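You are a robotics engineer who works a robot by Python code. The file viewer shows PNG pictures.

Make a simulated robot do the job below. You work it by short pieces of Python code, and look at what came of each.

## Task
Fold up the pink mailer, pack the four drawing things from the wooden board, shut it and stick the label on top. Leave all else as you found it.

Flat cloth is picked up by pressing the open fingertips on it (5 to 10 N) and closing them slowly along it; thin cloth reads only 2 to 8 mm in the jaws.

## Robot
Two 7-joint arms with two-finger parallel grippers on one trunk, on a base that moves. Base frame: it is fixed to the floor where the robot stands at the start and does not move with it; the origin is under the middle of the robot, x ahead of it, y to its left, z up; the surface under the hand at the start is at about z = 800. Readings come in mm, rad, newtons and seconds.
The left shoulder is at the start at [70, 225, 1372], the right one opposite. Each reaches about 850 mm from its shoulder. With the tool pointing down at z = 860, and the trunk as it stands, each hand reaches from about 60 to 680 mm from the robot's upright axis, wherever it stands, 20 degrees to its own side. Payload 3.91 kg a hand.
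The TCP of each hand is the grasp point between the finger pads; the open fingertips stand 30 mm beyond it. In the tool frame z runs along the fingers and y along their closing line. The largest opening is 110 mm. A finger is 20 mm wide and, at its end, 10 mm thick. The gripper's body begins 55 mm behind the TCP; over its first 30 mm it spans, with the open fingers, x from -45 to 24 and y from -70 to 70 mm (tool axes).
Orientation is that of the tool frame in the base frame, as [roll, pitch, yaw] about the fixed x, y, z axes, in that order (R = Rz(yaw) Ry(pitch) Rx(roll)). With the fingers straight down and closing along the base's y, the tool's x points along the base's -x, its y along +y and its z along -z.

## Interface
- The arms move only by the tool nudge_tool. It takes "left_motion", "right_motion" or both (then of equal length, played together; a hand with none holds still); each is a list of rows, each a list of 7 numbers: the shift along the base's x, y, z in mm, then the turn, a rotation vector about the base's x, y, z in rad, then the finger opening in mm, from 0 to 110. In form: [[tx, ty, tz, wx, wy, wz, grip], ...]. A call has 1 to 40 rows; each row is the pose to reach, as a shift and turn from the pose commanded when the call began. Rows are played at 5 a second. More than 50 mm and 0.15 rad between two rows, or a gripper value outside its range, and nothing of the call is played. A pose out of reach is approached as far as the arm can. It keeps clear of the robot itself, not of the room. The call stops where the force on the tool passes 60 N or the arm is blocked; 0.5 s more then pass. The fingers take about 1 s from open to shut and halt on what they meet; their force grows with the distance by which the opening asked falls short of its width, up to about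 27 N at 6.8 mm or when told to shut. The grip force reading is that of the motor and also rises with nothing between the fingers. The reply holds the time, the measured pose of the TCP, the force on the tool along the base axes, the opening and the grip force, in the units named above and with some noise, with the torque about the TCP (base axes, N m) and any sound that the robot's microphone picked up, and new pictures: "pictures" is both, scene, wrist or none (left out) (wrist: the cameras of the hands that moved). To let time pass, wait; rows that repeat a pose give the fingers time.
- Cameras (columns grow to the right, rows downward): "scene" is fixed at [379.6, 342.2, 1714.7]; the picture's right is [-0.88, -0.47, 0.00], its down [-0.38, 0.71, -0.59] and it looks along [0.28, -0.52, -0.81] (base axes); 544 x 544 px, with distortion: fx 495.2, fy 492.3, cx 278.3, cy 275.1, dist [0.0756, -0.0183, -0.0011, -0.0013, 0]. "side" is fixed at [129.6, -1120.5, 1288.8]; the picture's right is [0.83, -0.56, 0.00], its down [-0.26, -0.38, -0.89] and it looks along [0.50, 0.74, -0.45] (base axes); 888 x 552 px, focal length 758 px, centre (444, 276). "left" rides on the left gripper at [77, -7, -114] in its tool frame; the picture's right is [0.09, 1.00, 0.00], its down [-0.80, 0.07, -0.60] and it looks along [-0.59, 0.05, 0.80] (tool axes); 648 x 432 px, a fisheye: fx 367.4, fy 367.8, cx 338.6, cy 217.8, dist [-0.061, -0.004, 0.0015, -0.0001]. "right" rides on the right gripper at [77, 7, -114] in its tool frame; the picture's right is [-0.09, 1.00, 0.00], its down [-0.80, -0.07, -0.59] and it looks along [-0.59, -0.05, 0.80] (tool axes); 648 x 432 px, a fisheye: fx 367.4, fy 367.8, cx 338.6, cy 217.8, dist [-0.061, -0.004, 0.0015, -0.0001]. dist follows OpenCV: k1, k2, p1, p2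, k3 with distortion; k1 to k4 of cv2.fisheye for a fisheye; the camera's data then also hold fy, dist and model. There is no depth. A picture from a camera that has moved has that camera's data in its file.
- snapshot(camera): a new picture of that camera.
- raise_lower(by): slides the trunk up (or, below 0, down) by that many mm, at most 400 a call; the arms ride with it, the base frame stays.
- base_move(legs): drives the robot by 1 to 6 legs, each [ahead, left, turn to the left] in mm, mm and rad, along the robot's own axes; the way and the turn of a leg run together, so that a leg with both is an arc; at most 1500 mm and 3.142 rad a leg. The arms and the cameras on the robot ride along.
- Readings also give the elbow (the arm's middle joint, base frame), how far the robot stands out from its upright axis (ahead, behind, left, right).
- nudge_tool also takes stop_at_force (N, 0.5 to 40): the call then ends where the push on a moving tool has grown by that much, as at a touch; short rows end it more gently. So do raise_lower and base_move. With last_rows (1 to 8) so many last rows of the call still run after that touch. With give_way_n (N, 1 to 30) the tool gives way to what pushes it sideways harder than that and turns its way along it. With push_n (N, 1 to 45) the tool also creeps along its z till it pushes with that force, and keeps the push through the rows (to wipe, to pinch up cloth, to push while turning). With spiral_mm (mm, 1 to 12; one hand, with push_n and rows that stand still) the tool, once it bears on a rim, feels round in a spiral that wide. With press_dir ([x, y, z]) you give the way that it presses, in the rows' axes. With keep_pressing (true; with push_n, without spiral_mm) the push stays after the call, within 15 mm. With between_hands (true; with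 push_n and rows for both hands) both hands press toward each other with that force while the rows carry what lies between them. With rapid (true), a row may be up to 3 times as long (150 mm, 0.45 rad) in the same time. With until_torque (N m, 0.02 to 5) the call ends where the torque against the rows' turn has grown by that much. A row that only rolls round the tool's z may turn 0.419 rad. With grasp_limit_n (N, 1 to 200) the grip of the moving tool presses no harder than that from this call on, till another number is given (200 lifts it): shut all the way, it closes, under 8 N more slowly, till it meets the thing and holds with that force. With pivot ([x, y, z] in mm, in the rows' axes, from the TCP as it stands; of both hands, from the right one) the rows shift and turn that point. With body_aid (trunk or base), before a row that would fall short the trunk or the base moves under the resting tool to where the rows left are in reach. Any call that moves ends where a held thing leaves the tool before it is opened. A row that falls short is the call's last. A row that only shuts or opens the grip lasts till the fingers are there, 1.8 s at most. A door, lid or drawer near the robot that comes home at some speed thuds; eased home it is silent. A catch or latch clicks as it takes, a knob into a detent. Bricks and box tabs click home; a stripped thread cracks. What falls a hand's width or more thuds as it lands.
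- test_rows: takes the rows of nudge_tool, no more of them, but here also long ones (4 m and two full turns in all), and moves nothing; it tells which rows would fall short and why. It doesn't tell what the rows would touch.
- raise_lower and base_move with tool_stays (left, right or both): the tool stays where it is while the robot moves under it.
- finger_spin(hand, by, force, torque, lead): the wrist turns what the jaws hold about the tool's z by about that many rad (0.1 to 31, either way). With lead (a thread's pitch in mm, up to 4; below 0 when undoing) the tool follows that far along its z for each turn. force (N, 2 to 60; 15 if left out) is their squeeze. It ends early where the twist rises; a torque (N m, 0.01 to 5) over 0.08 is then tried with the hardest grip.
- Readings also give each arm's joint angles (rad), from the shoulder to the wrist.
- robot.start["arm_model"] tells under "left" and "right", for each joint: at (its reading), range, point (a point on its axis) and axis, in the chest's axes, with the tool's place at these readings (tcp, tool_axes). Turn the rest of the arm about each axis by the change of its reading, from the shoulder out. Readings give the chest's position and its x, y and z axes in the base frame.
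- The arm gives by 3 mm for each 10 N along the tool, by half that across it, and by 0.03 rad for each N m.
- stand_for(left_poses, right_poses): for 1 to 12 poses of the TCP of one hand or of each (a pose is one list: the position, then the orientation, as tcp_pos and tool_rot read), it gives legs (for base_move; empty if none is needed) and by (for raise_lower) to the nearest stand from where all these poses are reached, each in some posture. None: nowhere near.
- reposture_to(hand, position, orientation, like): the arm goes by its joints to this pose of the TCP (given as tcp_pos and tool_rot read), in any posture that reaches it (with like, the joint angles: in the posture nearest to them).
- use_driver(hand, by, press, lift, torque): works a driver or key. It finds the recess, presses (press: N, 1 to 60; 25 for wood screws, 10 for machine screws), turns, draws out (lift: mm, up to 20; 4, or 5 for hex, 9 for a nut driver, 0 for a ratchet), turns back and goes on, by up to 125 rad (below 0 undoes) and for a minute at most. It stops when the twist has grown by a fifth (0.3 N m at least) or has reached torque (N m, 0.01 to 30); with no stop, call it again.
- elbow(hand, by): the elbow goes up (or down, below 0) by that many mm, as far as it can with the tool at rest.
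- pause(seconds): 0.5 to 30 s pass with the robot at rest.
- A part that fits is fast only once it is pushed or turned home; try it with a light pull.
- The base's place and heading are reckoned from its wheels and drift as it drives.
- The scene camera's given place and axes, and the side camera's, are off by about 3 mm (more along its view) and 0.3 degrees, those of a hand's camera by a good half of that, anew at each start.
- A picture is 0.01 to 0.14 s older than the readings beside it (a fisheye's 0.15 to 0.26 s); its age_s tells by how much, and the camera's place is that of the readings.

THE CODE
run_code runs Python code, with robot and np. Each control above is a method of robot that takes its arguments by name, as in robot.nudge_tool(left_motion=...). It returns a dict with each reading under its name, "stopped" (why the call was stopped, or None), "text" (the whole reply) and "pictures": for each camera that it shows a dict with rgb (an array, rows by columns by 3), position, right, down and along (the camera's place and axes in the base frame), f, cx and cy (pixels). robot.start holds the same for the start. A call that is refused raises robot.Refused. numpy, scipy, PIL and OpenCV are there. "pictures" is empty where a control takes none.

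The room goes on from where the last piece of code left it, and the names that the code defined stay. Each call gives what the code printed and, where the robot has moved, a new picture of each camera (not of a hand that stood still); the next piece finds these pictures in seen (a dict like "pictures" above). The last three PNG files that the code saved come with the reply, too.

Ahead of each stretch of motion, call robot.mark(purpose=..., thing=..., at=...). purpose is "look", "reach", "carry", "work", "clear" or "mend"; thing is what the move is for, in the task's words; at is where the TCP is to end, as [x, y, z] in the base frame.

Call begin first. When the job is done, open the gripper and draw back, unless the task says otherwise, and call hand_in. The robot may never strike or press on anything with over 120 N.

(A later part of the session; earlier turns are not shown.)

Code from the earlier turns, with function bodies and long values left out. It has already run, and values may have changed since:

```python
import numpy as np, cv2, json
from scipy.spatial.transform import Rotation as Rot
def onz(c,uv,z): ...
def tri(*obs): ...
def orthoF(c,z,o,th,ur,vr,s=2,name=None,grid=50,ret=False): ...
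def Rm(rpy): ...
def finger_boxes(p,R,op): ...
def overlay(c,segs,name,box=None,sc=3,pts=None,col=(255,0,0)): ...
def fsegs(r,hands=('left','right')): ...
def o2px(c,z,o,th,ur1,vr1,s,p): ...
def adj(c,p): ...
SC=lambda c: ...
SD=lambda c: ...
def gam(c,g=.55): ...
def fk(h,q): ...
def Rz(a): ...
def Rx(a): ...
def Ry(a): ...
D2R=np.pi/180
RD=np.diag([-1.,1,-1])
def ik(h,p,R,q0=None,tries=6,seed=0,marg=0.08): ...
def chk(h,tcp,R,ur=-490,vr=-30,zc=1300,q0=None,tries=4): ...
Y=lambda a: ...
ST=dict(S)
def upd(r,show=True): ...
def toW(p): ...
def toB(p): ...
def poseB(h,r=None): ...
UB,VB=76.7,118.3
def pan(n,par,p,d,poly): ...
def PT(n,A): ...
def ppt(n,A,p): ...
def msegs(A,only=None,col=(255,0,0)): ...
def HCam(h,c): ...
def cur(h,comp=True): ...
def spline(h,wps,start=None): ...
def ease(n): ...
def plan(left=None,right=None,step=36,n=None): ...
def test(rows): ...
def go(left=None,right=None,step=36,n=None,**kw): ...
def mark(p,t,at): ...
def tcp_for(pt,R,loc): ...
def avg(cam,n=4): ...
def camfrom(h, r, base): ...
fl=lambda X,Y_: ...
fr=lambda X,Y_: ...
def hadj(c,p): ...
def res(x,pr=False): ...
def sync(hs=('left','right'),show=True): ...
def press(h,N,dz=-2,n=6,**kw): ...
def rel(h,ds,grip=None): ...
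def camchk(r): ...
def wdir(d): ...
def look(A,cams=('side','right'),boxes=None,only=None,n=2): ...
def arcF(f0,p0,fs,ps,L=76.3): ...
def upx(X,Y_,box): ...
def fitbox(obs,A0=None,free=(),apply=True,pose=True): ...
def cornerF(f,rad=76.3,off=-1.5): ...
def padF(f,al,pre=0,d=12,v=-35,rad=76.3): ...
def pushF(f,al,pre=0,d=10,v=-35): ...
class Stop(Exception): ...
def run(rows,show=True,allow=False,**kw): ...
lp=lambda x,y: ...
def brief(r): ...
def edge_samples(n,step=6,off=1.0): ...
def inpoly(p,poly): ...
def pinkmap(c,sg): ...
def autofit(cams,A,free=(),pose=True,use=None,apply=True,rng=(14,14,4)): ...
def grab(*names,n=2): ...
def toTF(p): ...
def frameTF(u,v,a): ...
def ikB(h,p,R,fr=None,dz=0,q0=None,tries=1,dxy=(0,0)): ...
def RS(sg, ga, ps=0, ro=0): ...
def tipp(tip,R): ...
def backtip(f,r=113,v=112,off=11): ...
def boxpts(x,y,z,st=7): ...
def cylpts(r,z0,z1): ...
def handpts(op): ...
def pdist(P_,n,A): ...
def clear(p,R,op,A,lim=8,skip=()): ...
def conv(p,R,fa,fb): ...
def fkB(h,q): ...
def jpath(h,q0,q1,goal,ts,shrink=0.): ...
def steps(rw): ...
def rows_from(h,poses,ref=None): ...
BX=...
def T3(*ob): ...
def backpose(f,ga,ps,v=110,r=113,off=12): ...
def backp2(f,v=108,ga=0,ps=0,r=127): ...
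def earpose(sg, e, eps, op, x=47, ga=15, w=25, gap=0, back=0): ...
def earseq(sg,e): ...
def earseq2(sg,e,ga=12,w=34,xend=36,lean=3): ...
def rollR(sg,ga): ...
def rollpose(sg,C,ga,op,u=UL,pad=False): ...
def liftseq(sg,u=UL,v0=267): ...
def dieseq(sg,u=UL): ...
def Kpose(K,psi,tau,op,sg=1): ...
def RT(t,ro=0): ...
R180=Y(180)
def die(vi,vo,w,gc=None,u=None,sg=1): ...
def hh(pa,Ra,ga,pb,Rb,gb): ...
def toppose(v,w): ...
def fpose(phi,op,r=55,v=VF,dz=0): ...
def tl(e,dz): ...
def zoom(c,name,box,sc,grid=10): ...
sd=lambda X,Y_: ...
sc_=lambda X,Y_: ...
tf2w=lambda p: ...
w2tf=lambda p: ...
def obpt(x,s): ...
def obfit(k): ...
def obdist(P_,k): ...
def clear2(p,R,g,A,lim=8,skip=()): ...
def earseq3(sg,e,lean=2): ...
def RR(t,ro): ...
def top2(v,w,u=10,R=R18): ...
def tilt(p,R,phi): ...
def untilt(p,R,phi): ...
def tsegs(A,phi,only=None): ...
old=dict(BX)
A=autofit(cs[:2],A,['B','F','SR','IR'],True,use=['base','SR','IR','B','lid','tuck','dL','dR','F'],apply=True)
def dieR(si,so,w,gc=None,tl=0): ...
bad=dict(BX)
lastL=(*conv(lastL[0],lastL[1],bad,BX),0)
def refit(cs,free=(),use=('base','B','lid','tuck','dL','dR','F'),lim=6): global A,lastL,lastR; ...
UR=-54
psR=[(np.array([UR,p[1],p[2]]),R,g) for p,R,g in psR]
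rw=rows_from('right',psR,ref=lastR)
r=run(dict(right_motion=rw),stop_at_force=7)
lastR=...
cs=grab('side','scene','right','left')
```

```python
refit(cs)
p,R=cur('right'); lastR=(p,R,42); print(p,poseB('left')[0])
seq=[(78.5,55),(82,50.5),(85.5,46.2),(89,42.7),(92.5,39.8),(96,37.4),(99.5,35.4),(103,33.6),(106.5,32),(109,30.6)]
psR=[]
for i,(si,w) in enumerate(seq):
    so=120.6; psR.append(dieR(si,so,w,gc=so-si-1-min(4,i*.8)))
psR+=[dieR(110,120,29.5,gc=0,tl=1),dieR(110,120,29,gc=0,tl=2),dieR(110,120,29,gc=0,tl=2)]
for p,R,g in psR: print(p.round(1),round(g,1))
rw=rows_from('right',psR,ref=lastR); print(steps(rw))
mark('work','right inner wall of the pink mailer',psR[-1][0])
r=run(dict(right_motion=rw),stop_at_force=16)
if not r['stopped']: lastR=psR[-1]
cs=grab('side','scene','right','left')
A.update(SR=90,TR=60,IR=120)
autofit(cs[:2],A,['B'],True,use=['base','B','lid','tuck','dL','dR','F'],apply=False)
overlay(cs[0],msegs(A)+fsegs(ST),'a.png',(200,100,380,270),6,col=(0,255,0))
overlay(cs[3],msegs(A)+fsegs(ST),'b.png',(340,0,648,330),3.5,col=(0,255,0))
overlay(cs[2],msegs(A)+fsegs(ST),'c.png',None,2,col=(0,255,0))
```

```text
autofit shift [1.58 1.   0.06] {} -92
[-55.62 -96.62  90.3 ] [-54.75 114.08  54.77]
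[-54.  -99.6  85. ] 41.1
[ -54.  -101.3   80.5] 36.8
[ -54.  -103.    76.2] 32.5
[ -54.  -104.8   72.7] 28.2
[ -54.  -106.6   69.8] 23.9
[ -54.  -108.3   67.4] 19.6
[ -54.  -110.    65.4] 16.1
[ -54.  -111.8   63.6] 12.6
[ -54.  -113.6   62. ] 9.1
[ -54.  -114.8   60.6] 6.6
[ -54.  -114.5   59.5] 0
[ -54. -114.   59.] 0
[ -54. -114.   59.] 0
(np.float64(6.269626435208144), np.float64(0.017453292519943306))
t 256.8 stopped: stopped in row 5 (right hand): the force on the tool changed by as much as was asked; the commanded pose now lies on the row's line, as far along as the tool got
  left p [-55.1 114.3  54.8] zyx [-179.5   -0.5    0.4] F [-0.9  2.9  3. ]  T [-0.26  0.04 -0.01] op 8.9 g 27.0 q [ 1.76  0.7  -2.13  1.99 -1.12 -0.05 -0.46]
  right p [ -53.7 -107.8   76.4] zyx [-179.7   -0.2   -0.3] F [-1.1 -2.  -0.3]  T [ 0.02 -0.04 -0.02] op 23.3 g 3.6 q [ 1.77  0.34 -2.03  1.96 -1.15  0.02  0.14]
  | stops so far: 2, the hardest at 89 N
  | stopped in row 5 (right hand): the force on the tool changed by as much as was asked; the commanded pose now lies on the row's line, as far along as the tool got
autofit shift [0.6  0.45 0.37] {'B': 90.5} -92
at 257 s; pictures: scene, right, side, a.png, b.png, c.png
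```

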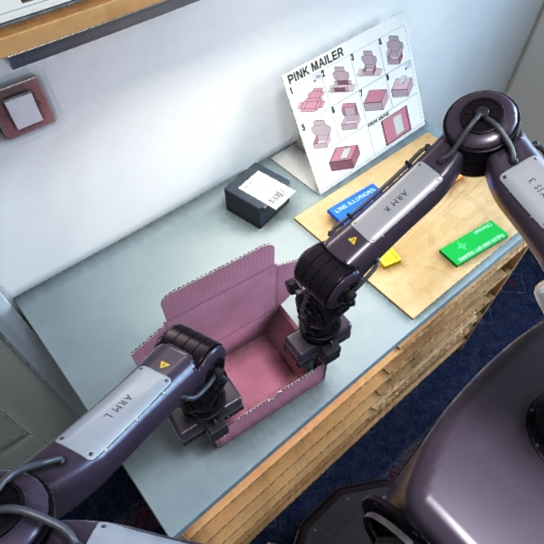

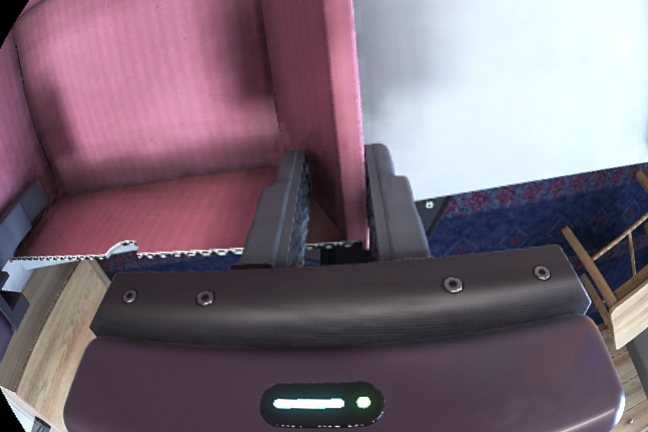

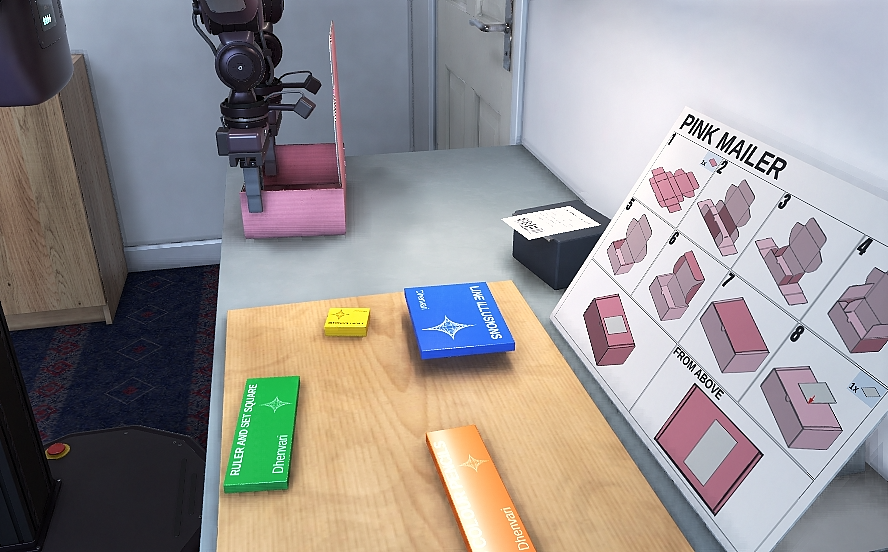

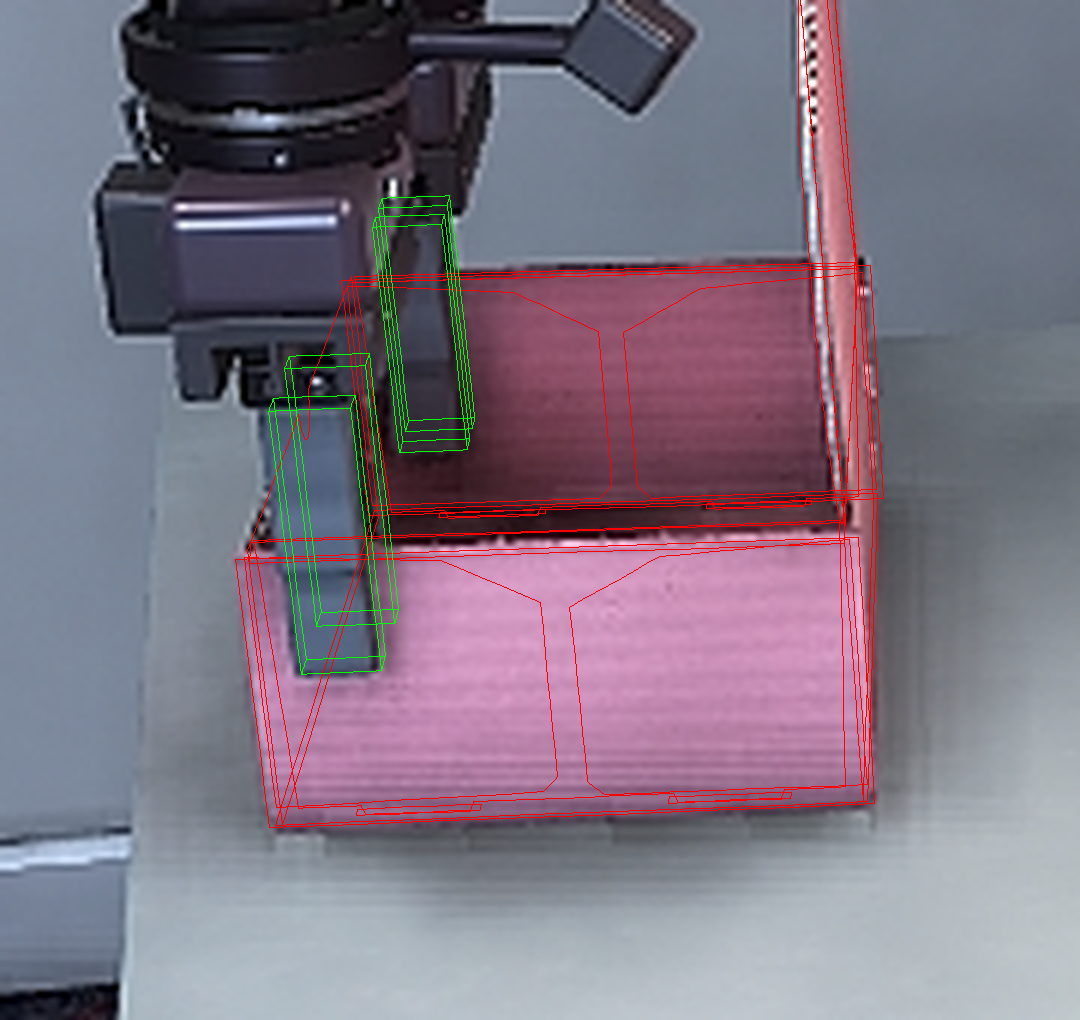

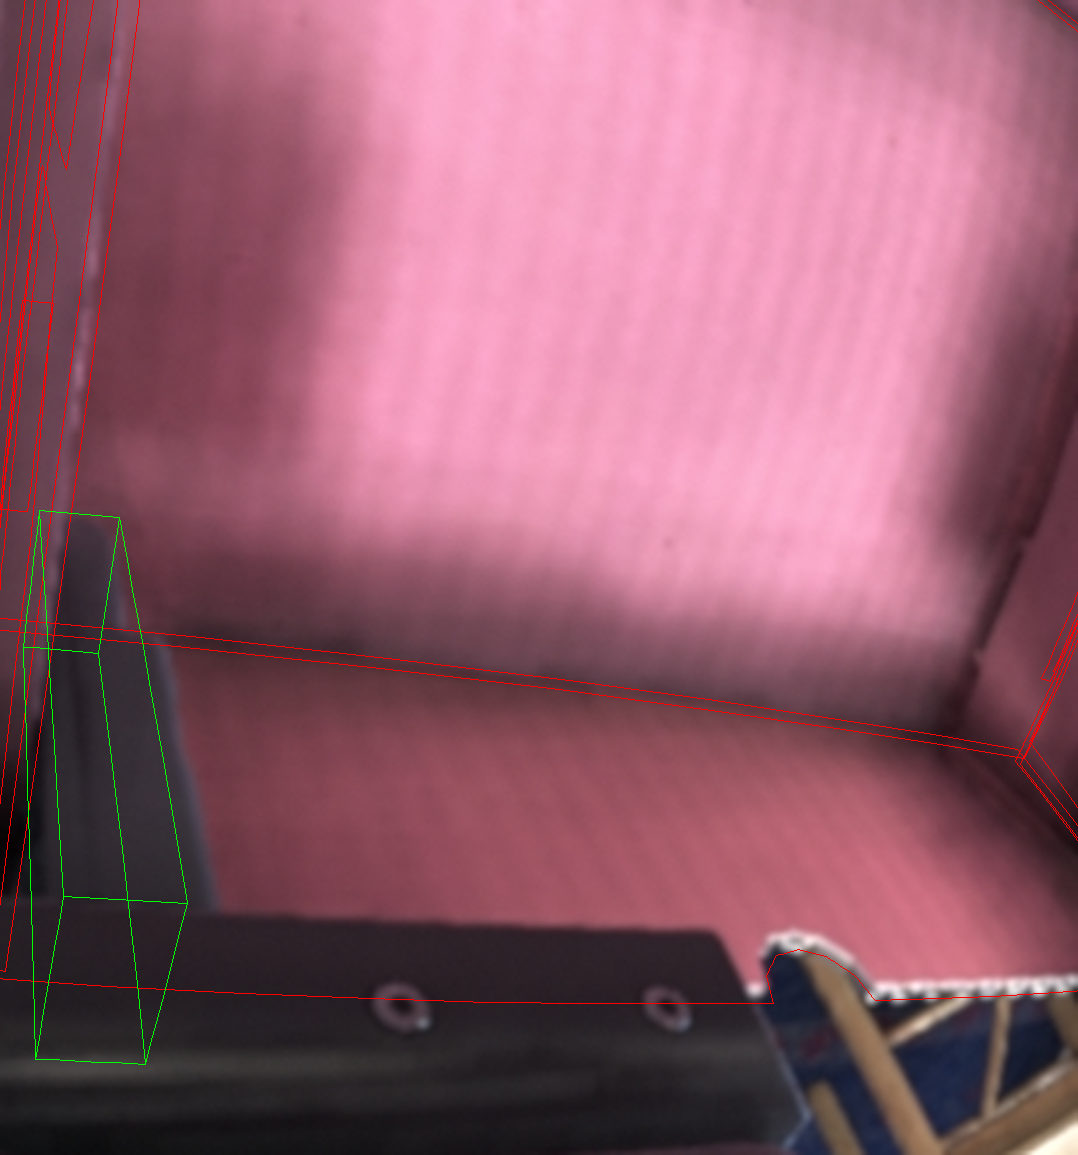

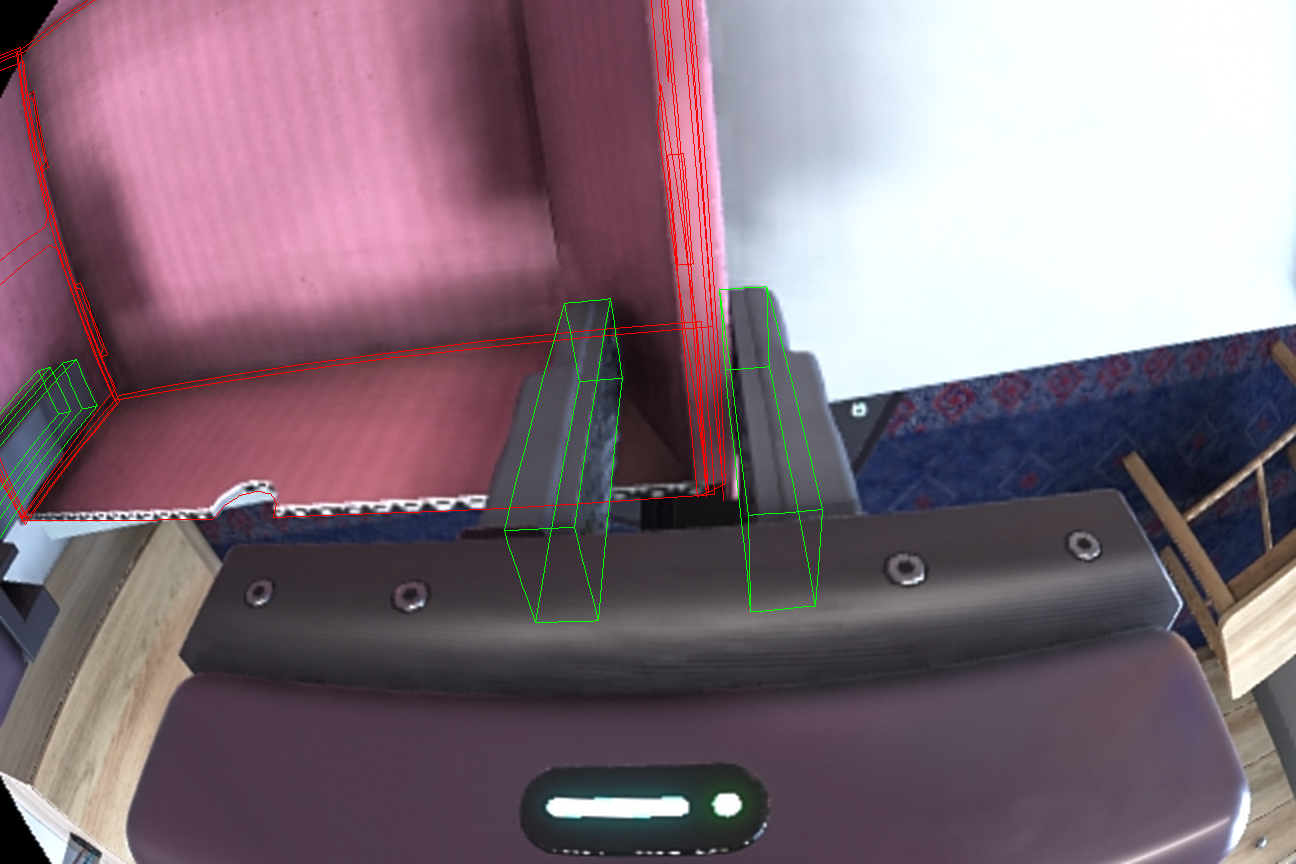

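```python
refit(cs)
p,R=cur('right'); lastR=(p,R,23); print(p)
def pinR(s,w,g,tl=0): return (np.array([UR,-s,w]),Rx(-tl*D2R)@R180,g)
psR=[pinR(110,73,23.5),pinR(112,69.5,20),pinR(113.6,66.5,16.5),pinR(114.8,64,13),pinR(115,62,9.5,.7),pinR(114.8,60.5,0,1.4),pinR(114.5,59.5,0,2),pinR(114.5,59,0,2),pinR(114.5,59,0,2)]
rw=rows_from('right',psR,ref=lastR); print(steps(rw))
r=run(dict(right_motion=rw),stop_at_force=22)
if not r['stopped']: lastR=psR[-1]
cs=grab('side','scene','right','left')
autofit(cs[:2],A,['B'],True,use=['base','B','lid','tuck','dL','dR','F'],apply=False)
zoom(cs[0],'a.png',(220,130,360,250),8)
overlay(cs[3],msegs(A,['base']),'b.png',(548,40,648,260),6,col=(0,255,0))
overlay(cs[2],msegs(A,['base','F']),'c.png',(230,0,430,270),4.5,col=(0,255,0))
```

```text
autofit shift [0.23 0.39 0.41] {} -92
[ -54.66 -107.76   76.37]
(np.float64(4.100766363242847), np.float64(0.01221730476396031))
t 258.4 stopped: stopped in row 6 (right hand): the force on the tool changed by as much as was asked; the commanded pose now lies on the row's line, as far along as the tool got
  left p [-54.3 114.3  54.8] zyx [-179.7   -0.3    0.6] F [0.6 2.3 1.6]  T [-0.08  0.22  0.1 ] op 8.9 g 27.3 q [ 1.76  0.7  -2.13  1.99 -1.12 -0.05 -0.45]
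  right p [ -52.8 -111.4   74.3] zyx [-179.8   -0.2    1.1] F [-1.  -4.3  2.6]  T [ 0.26 -0.15  0.09] op 16.9 g 21.6 q [ 1.76  0.37 -2.03  1.98 -1.13  0.01  0.11]
  | stops so far: 2, the hardest at 89 N
  | stopped in row 6 (right hand): the force on the tool changed by as much as was asked; the commanded pose now lies on the row's line, as far along as the tool got
autofit shift [ 1.53 -0.01  0.04] {'B': 90.6} -95
at 258 s; pictures: scene, right, side, a.png, b.png, c.png
```

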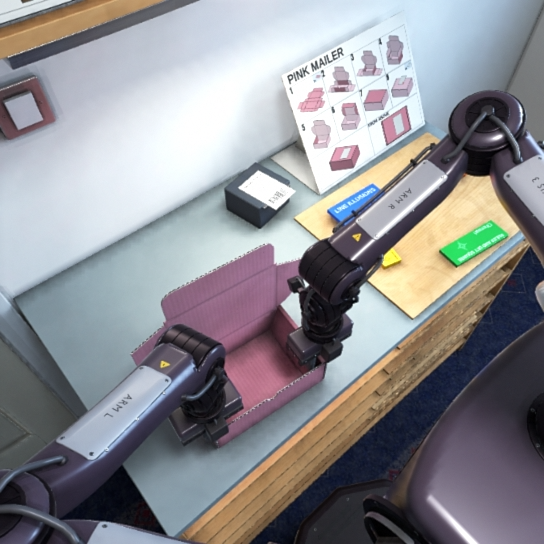

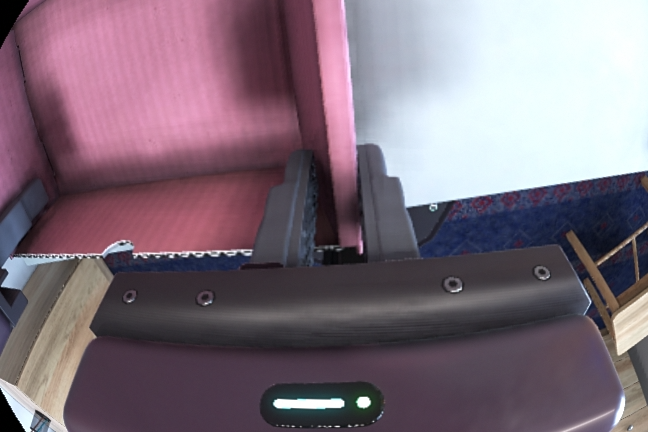

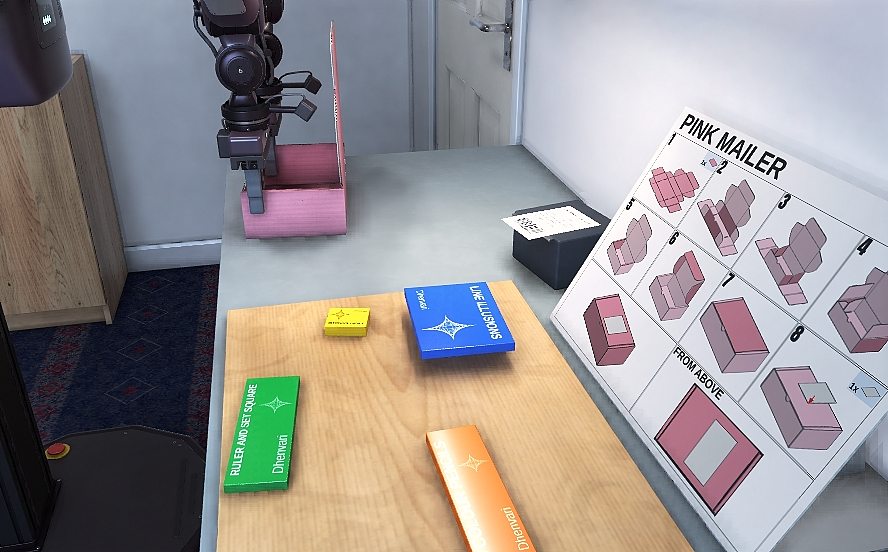

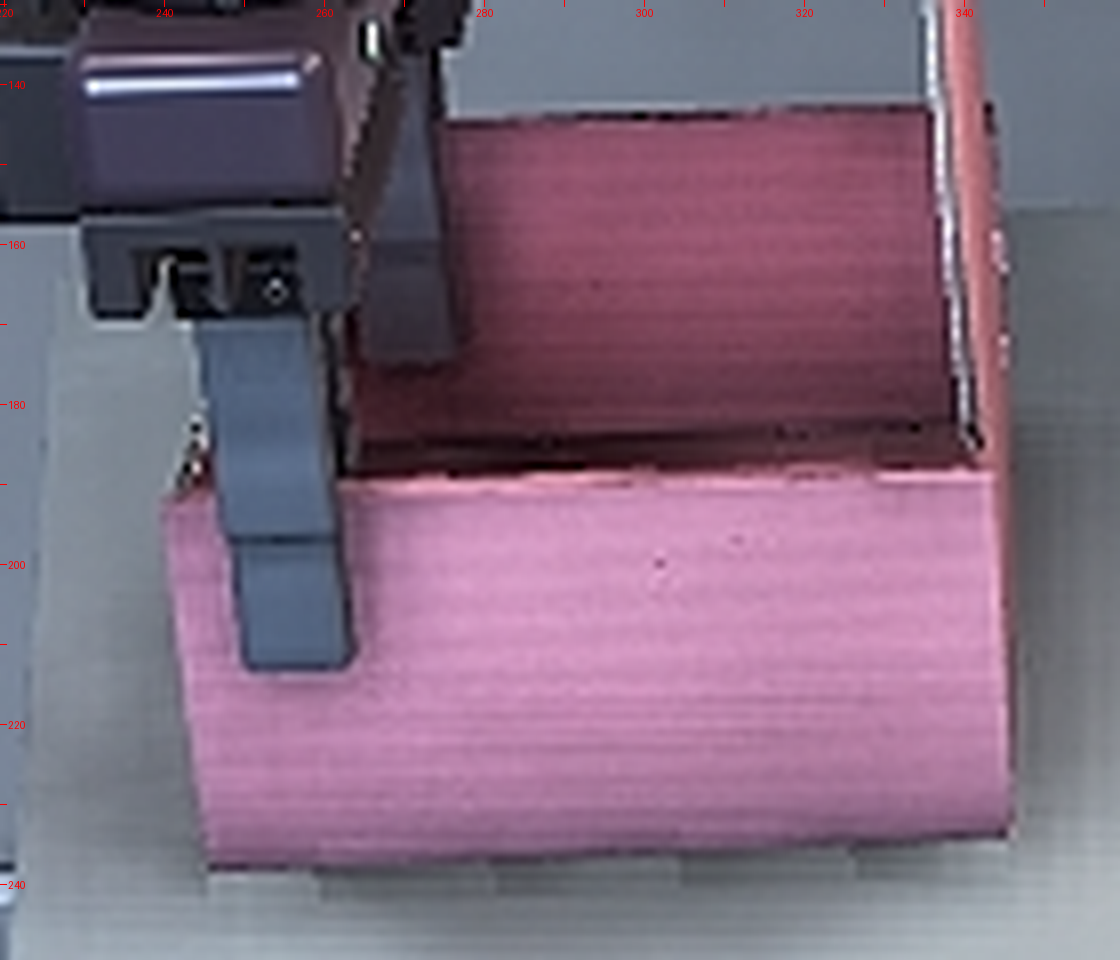

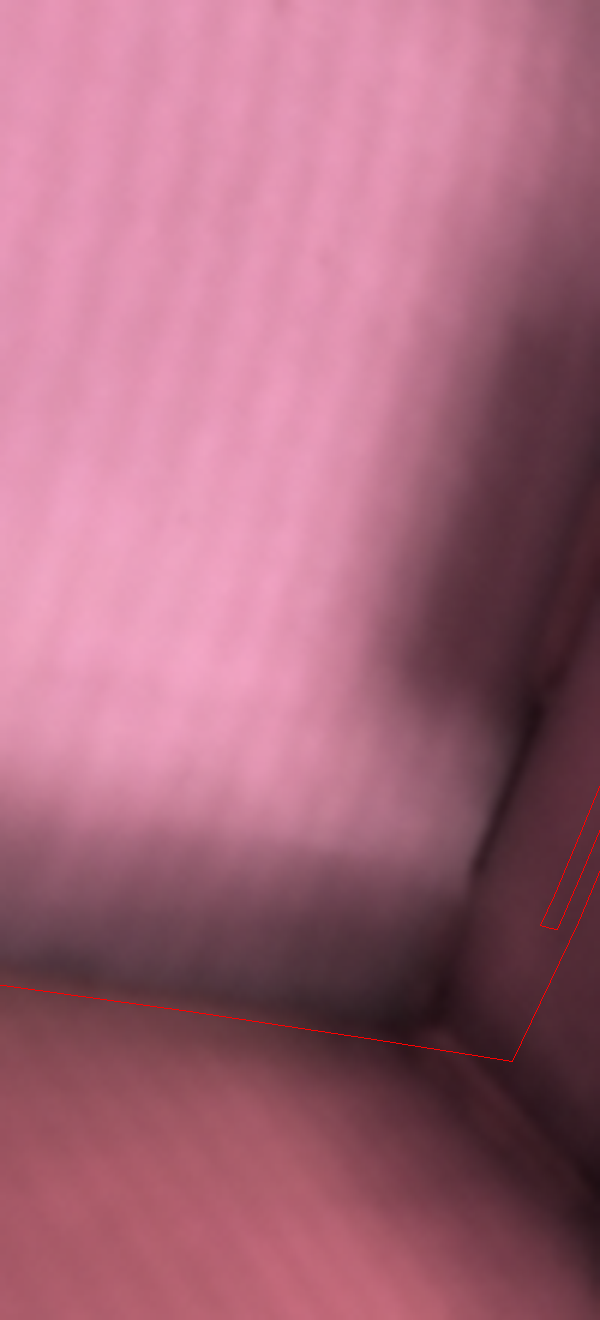

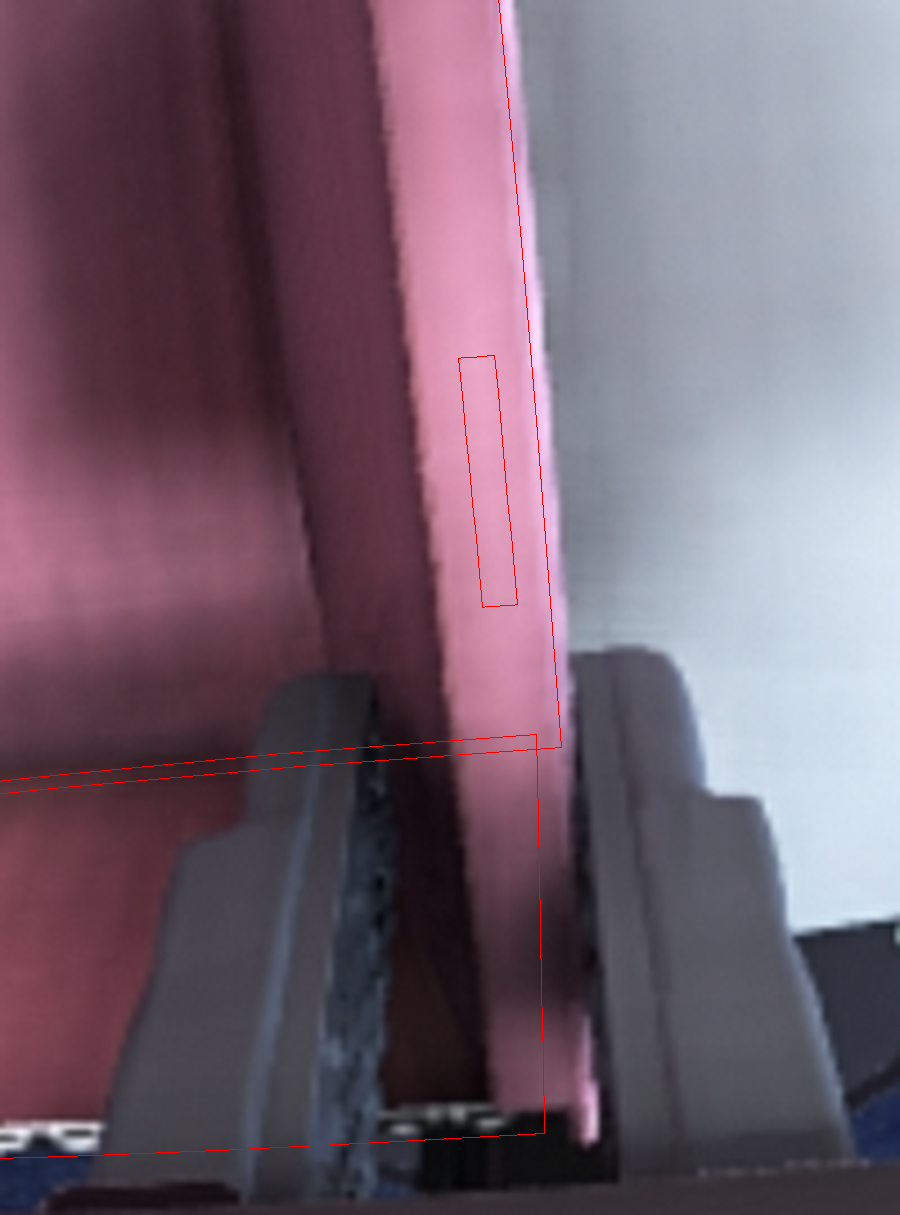

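```python
refit(cs)
p,R=cur('right'); lastR=(p,R,0); print(p,Rot.from_matrix(R@RD.T).as_euler('zyx',degrees=True))
print([toB(onz(cs[3],uv,BX['z'])[0] if np.ndim(onz(cs[3],uv,BX['z']))>1 else onz(cs[3],uv,BX['z'])).round(1) for uv in [(548+478/6,40+868/6),(548+540/6,40+708/6)]])
psR=[pinR(111.2,74.3,31),pinR(110,72,31),pinR(108,67,31,.5),pinR(106.6,61,31,1),pinR(106,55,31,1.5),pinR(105.8,49,31,2),pinR(105.8,44,31,2.5),pinR(105.8,42.5,31,2.5)]
rw=rows_from('right',psR,ref=lastR); print(steps(rw))
mark('work','right inner wall of the pink mailer',psR[-1][0])
r=run(dict(right_motion=rw),stop_at_force=14)
if not r['stopped']: lastR=psR[-1]
cs=grab('side','scene','right','left')
overlay(cs[3],msegs(A,['base']),'b.png',(548,40,648,260),6,col=(0,255,0))
overlay(cs[2],msegs(A,['base','F']),'c.png',(230,0,430,270),4.5,col=(0,255,0))
```

```text
autofit shift [ 0.63 -0.12  0.09] {} -94
[ -53.47 -110.56   73.48] [-179.92   -0.17    1.07]
[array([-52. , -91.8,   0. ]), array([-29.9, -91.4,   0. ])]
(np.float64(6.161168720299746), np.float64(0.018877938102448855))
t 260.8 stopped: None
  left p [-54.6 114.2  54.8] zyx [180.   -0.3   0.5] F [-2.  -0.6  3.1]  T [-0.02 -0.73 -0.02] op 8.9 g 26.9 q [ 1.76  0.7  -2.13  1.99 -1.12 -0.05 -0.46]
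  right p [ -53.2 -104.8   44.3] zyx [-179.9   -0.1   -3.1] F [ 0.4 -1.2  4.4]  T [ 0.19 -0.02 -0.02] op 32.0 g 2.6 q [ 1.7   0.27 -2.07  1.88 -1.14 -0.01  0.12]
  | stops so far: 2, the hardest at 89 N
at 261 s; pictures: scene, right, side, b.png, c.png
```

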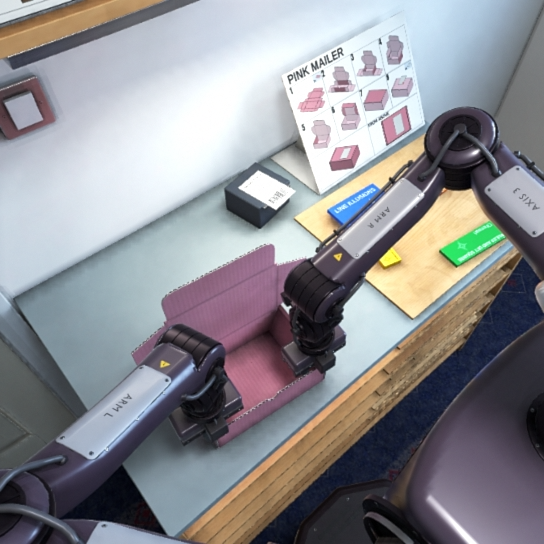

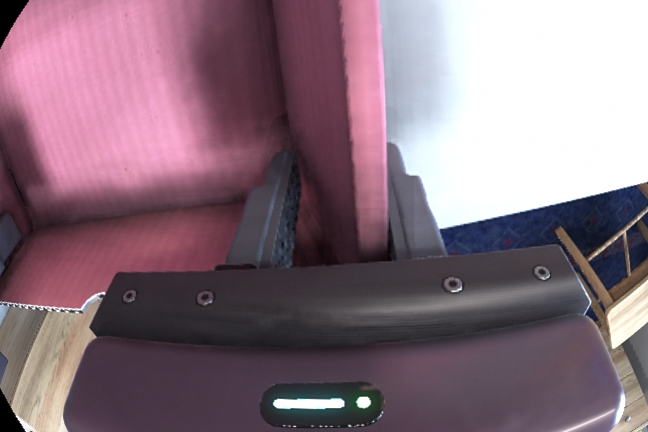

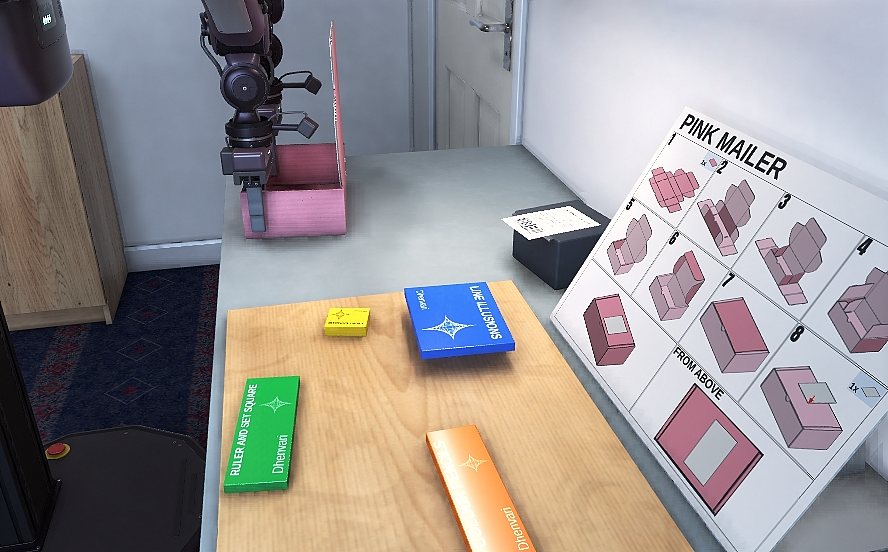

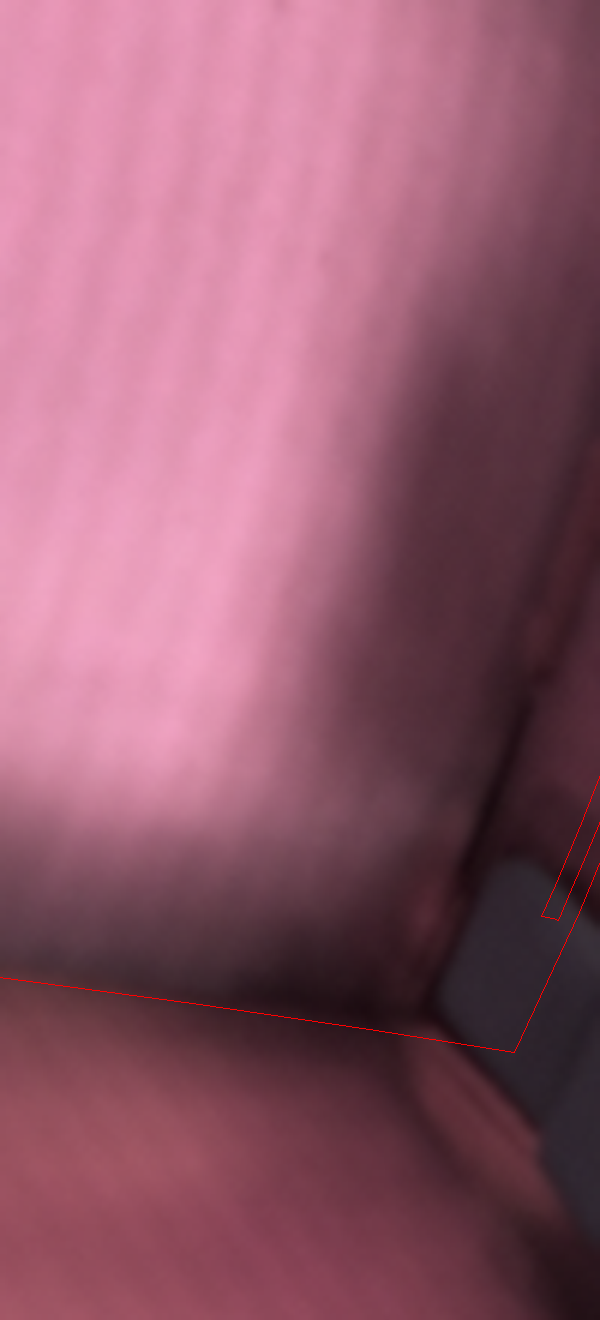

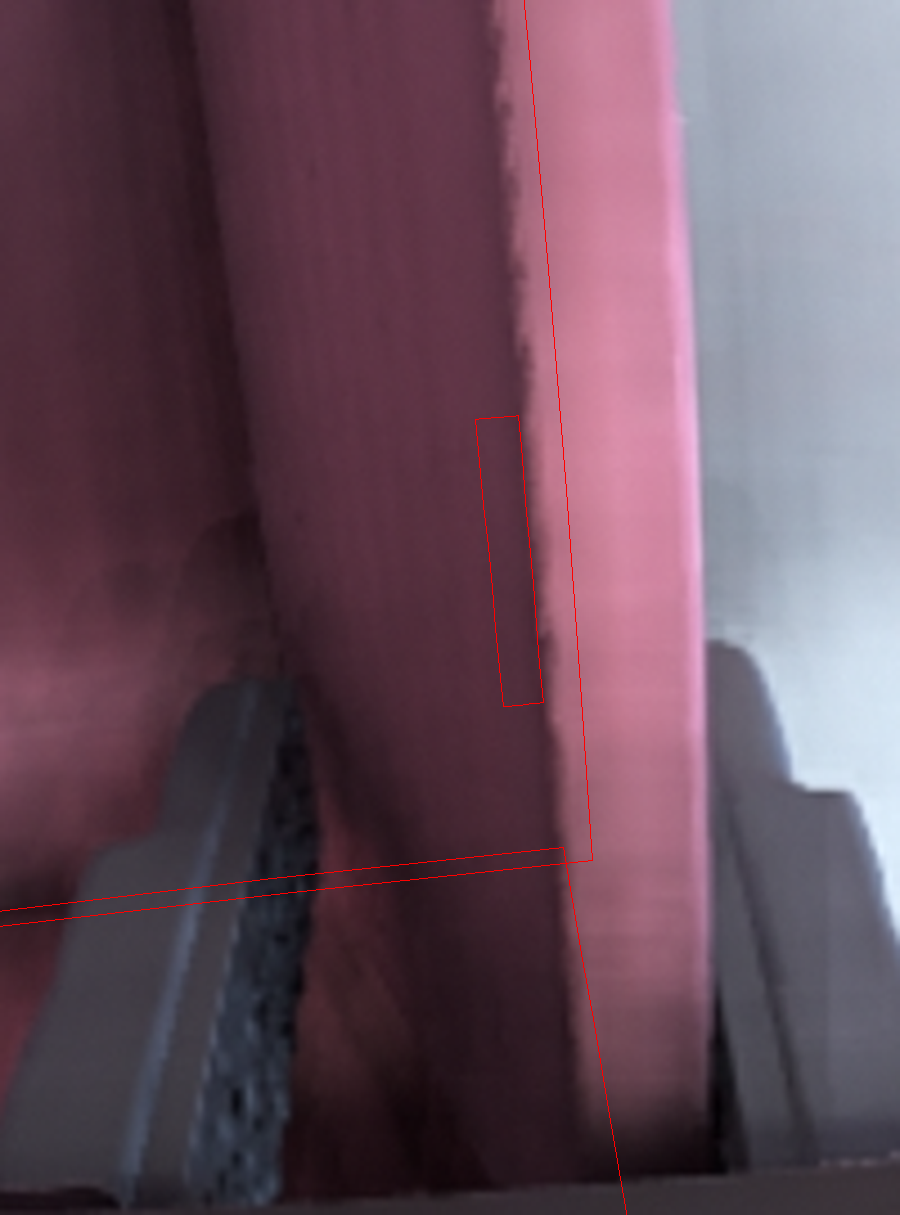

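```python
G=[27.5,24,20.5,17,13.5,10,6.5,6.5,6.5]; S_=[108.6,110.4,112.2,114,115.4,115.9,115.9,115.9,115.9]; W_=[43.8,44.5,44.9,45.1,45.2,45,44.4,43.8,43.2]
psR=[pinR(s,w,g,2.2) for s,w,g in zip(S_,W_,G)]
rw=rows_from('right',psR,ref=lastR); print(steps(rw))
r=run(dict(right_motion=rw),stop_at_force=22)
if not r['stopped']: lastR=psR[-1]
cs=grab('side','scene','right','left')
autofit(cs[:2],A,['B'],True,use=['base','B','lid','tuck','dL','dR','F'],apply=False)
overlay(cs[3],msegs(A,['base']),'b.png',(548,40,648,260),6,col=(0,255,0))
overlay(cs[2],msegs(A,['base','F']),'c.png',(230,0,430,270),4.5,col=(0,255,0))
```

```text
(np.float64(3.0870698080866226), np.float64(0.0052359877559829794))
t 263.8 stopped: None
  left p [-54.6 114.1  54.8] zyx [179.9  -0.2   0.6] F [ 0.  -1.1  2. ]  T [-0.12 -0.04 -0.01] op 8.9 g 27.1 q [ 1.76  0.7  -2.13  1.99 -1.12 -0.05 -0.46]
  right p [ -54.2 -115.    43.7] zyx [179.9   0.   -1.7] F [0.  0.4 6.5]  T [0.66 0.07 0.  ] op 9.9 g 12.2 q [ 1.7   0.32 -2.07  1.91 -1.13 -0.03  0.1 ]
  | stops so far: 2, the hardest at 89 N
autofit shift [ 4.47 -1.05 -0.05] {'B': 91.4} -97
at 264 s; pictures: scene, right, side, b.png, c.png
```

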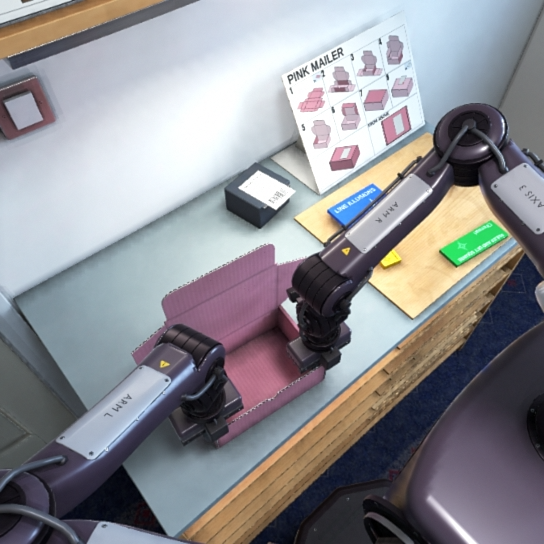

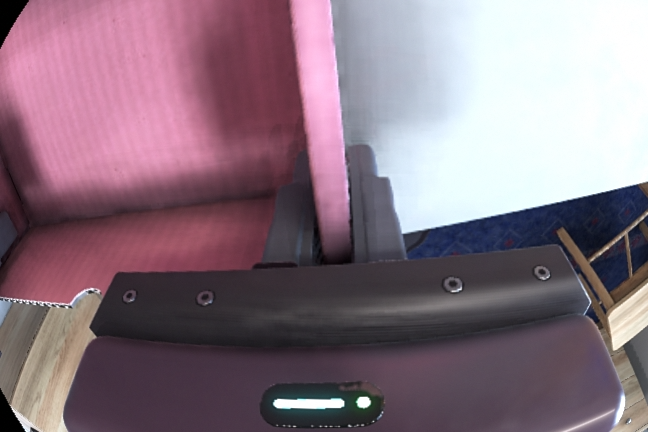

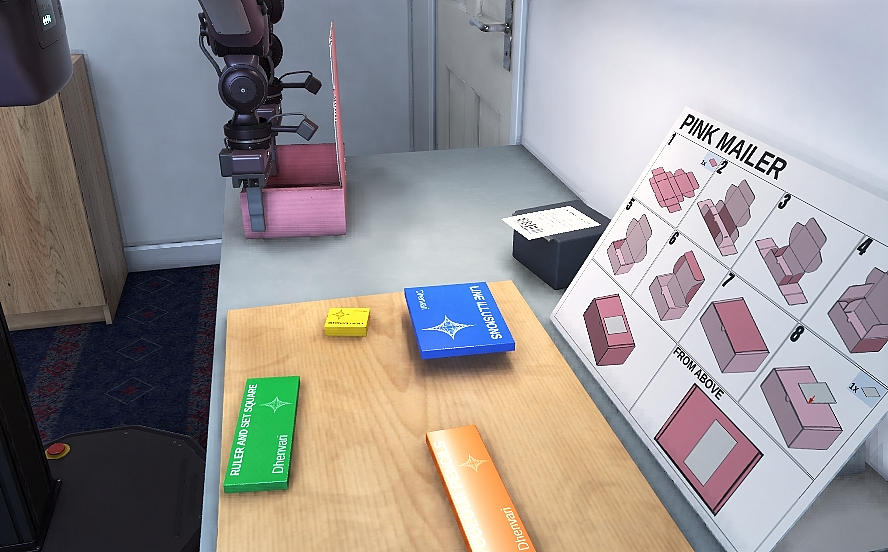

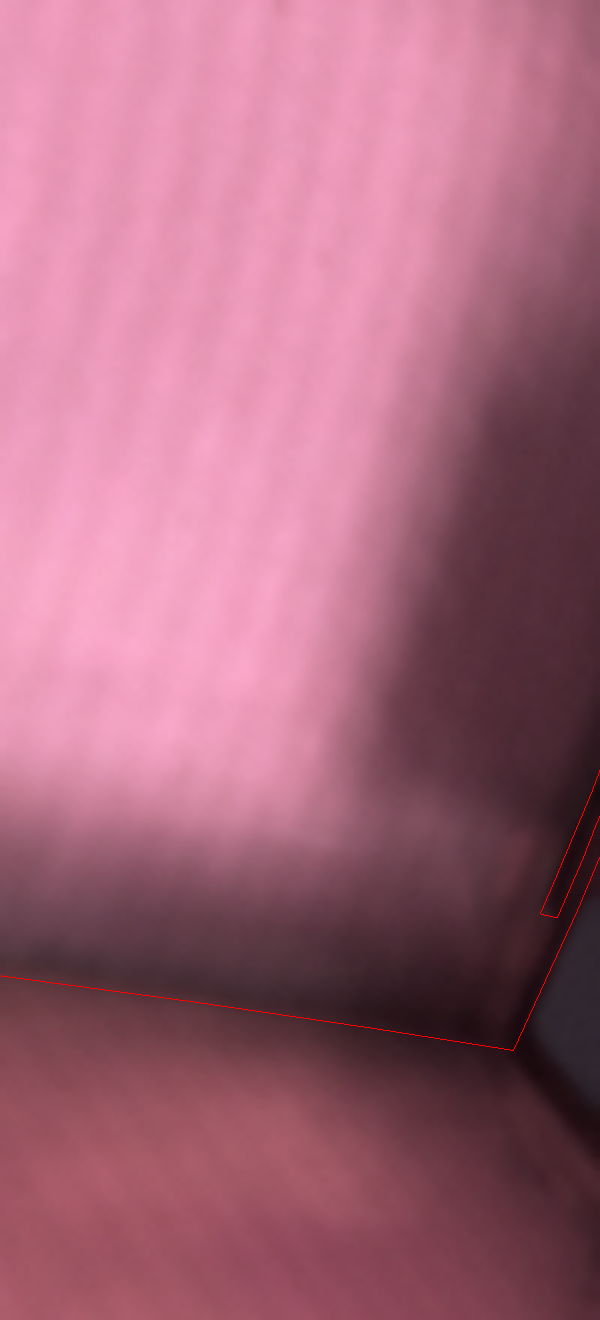

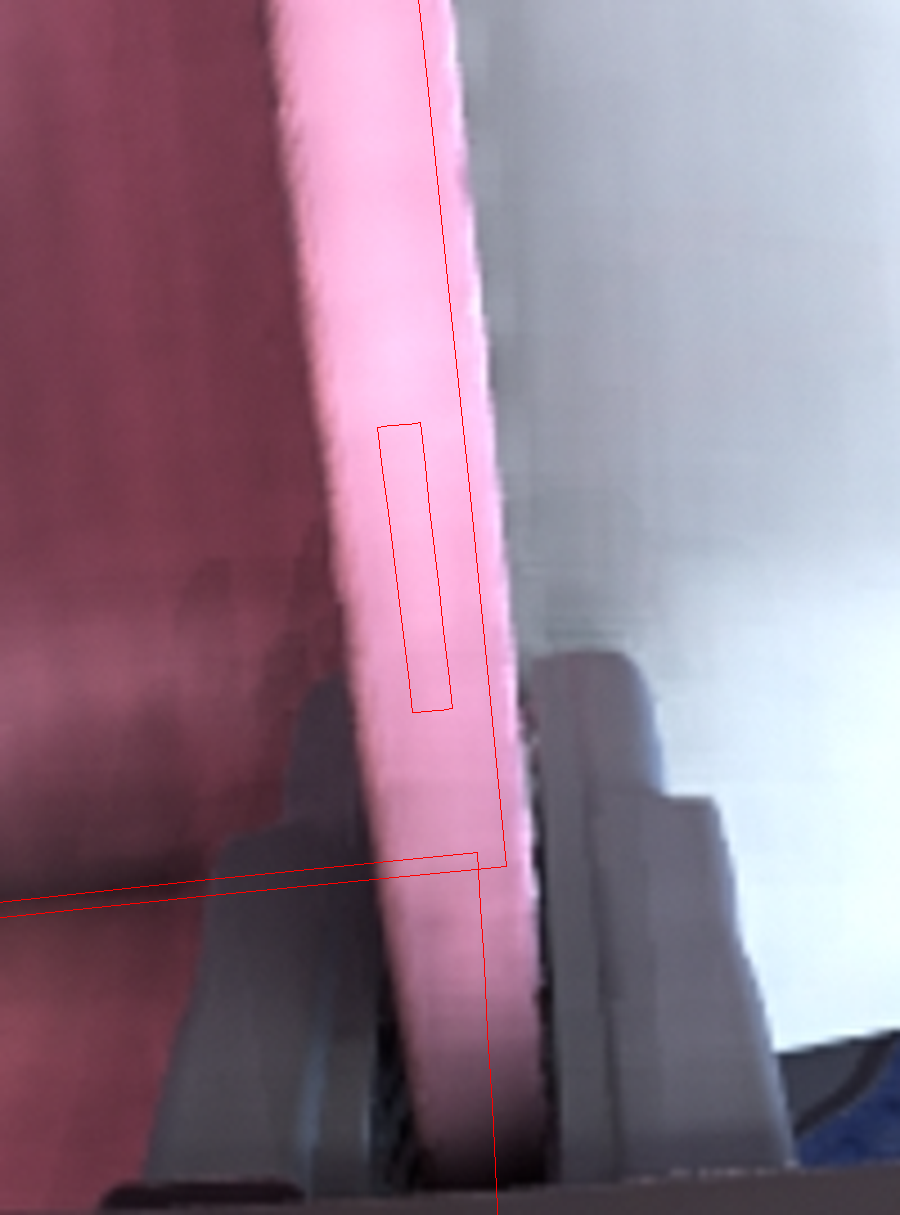

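```python
ds=[(0,0,-1.5*k) for k in range(1,6)]; ds+=[ds[-1]]
r=run(rel('right',ds,6.5),stop_at_force=22)
if not r['stopped']: lastR=(np.array(lastR[0])+ds[-1],lastR[1],6.5)
cs=grab('side','scene','right','left')
zoom(cs[0],'a.png',(220,130,360,250),8)
overlay(cs[2],msegs(A,['base','F']),'c.png',(230,0,430,270),4.5,col=(0,255,0))
```

```text
t 265.2 stopped: None
  left p [-54.7 114.   54.8] zyx [179.9  -0.2   0.7] F [2.7 1.  1.7]  T [-0.08  0.08 -0.03] op 8.9 g 27.1 q [ 1.76  0.7  -2.13  1.98 -1.12 -0.05 -0.46]
  right p [ -53.7 -114.9   43.3] zyx [180.   -0.1  -1.5] F [-1.6 -2.1 21.4]  T [ 0.79 -0.01  0.04] op 9.8 g 14.9 q [ 1.7   0.32 -2.08  1.91 -1.12 -0.03  0.09]
  | heard: click, click
  | stops so far: 2, the hardest at 89 N
at 265 s; pictures: scene, side, a.png, c.png
```

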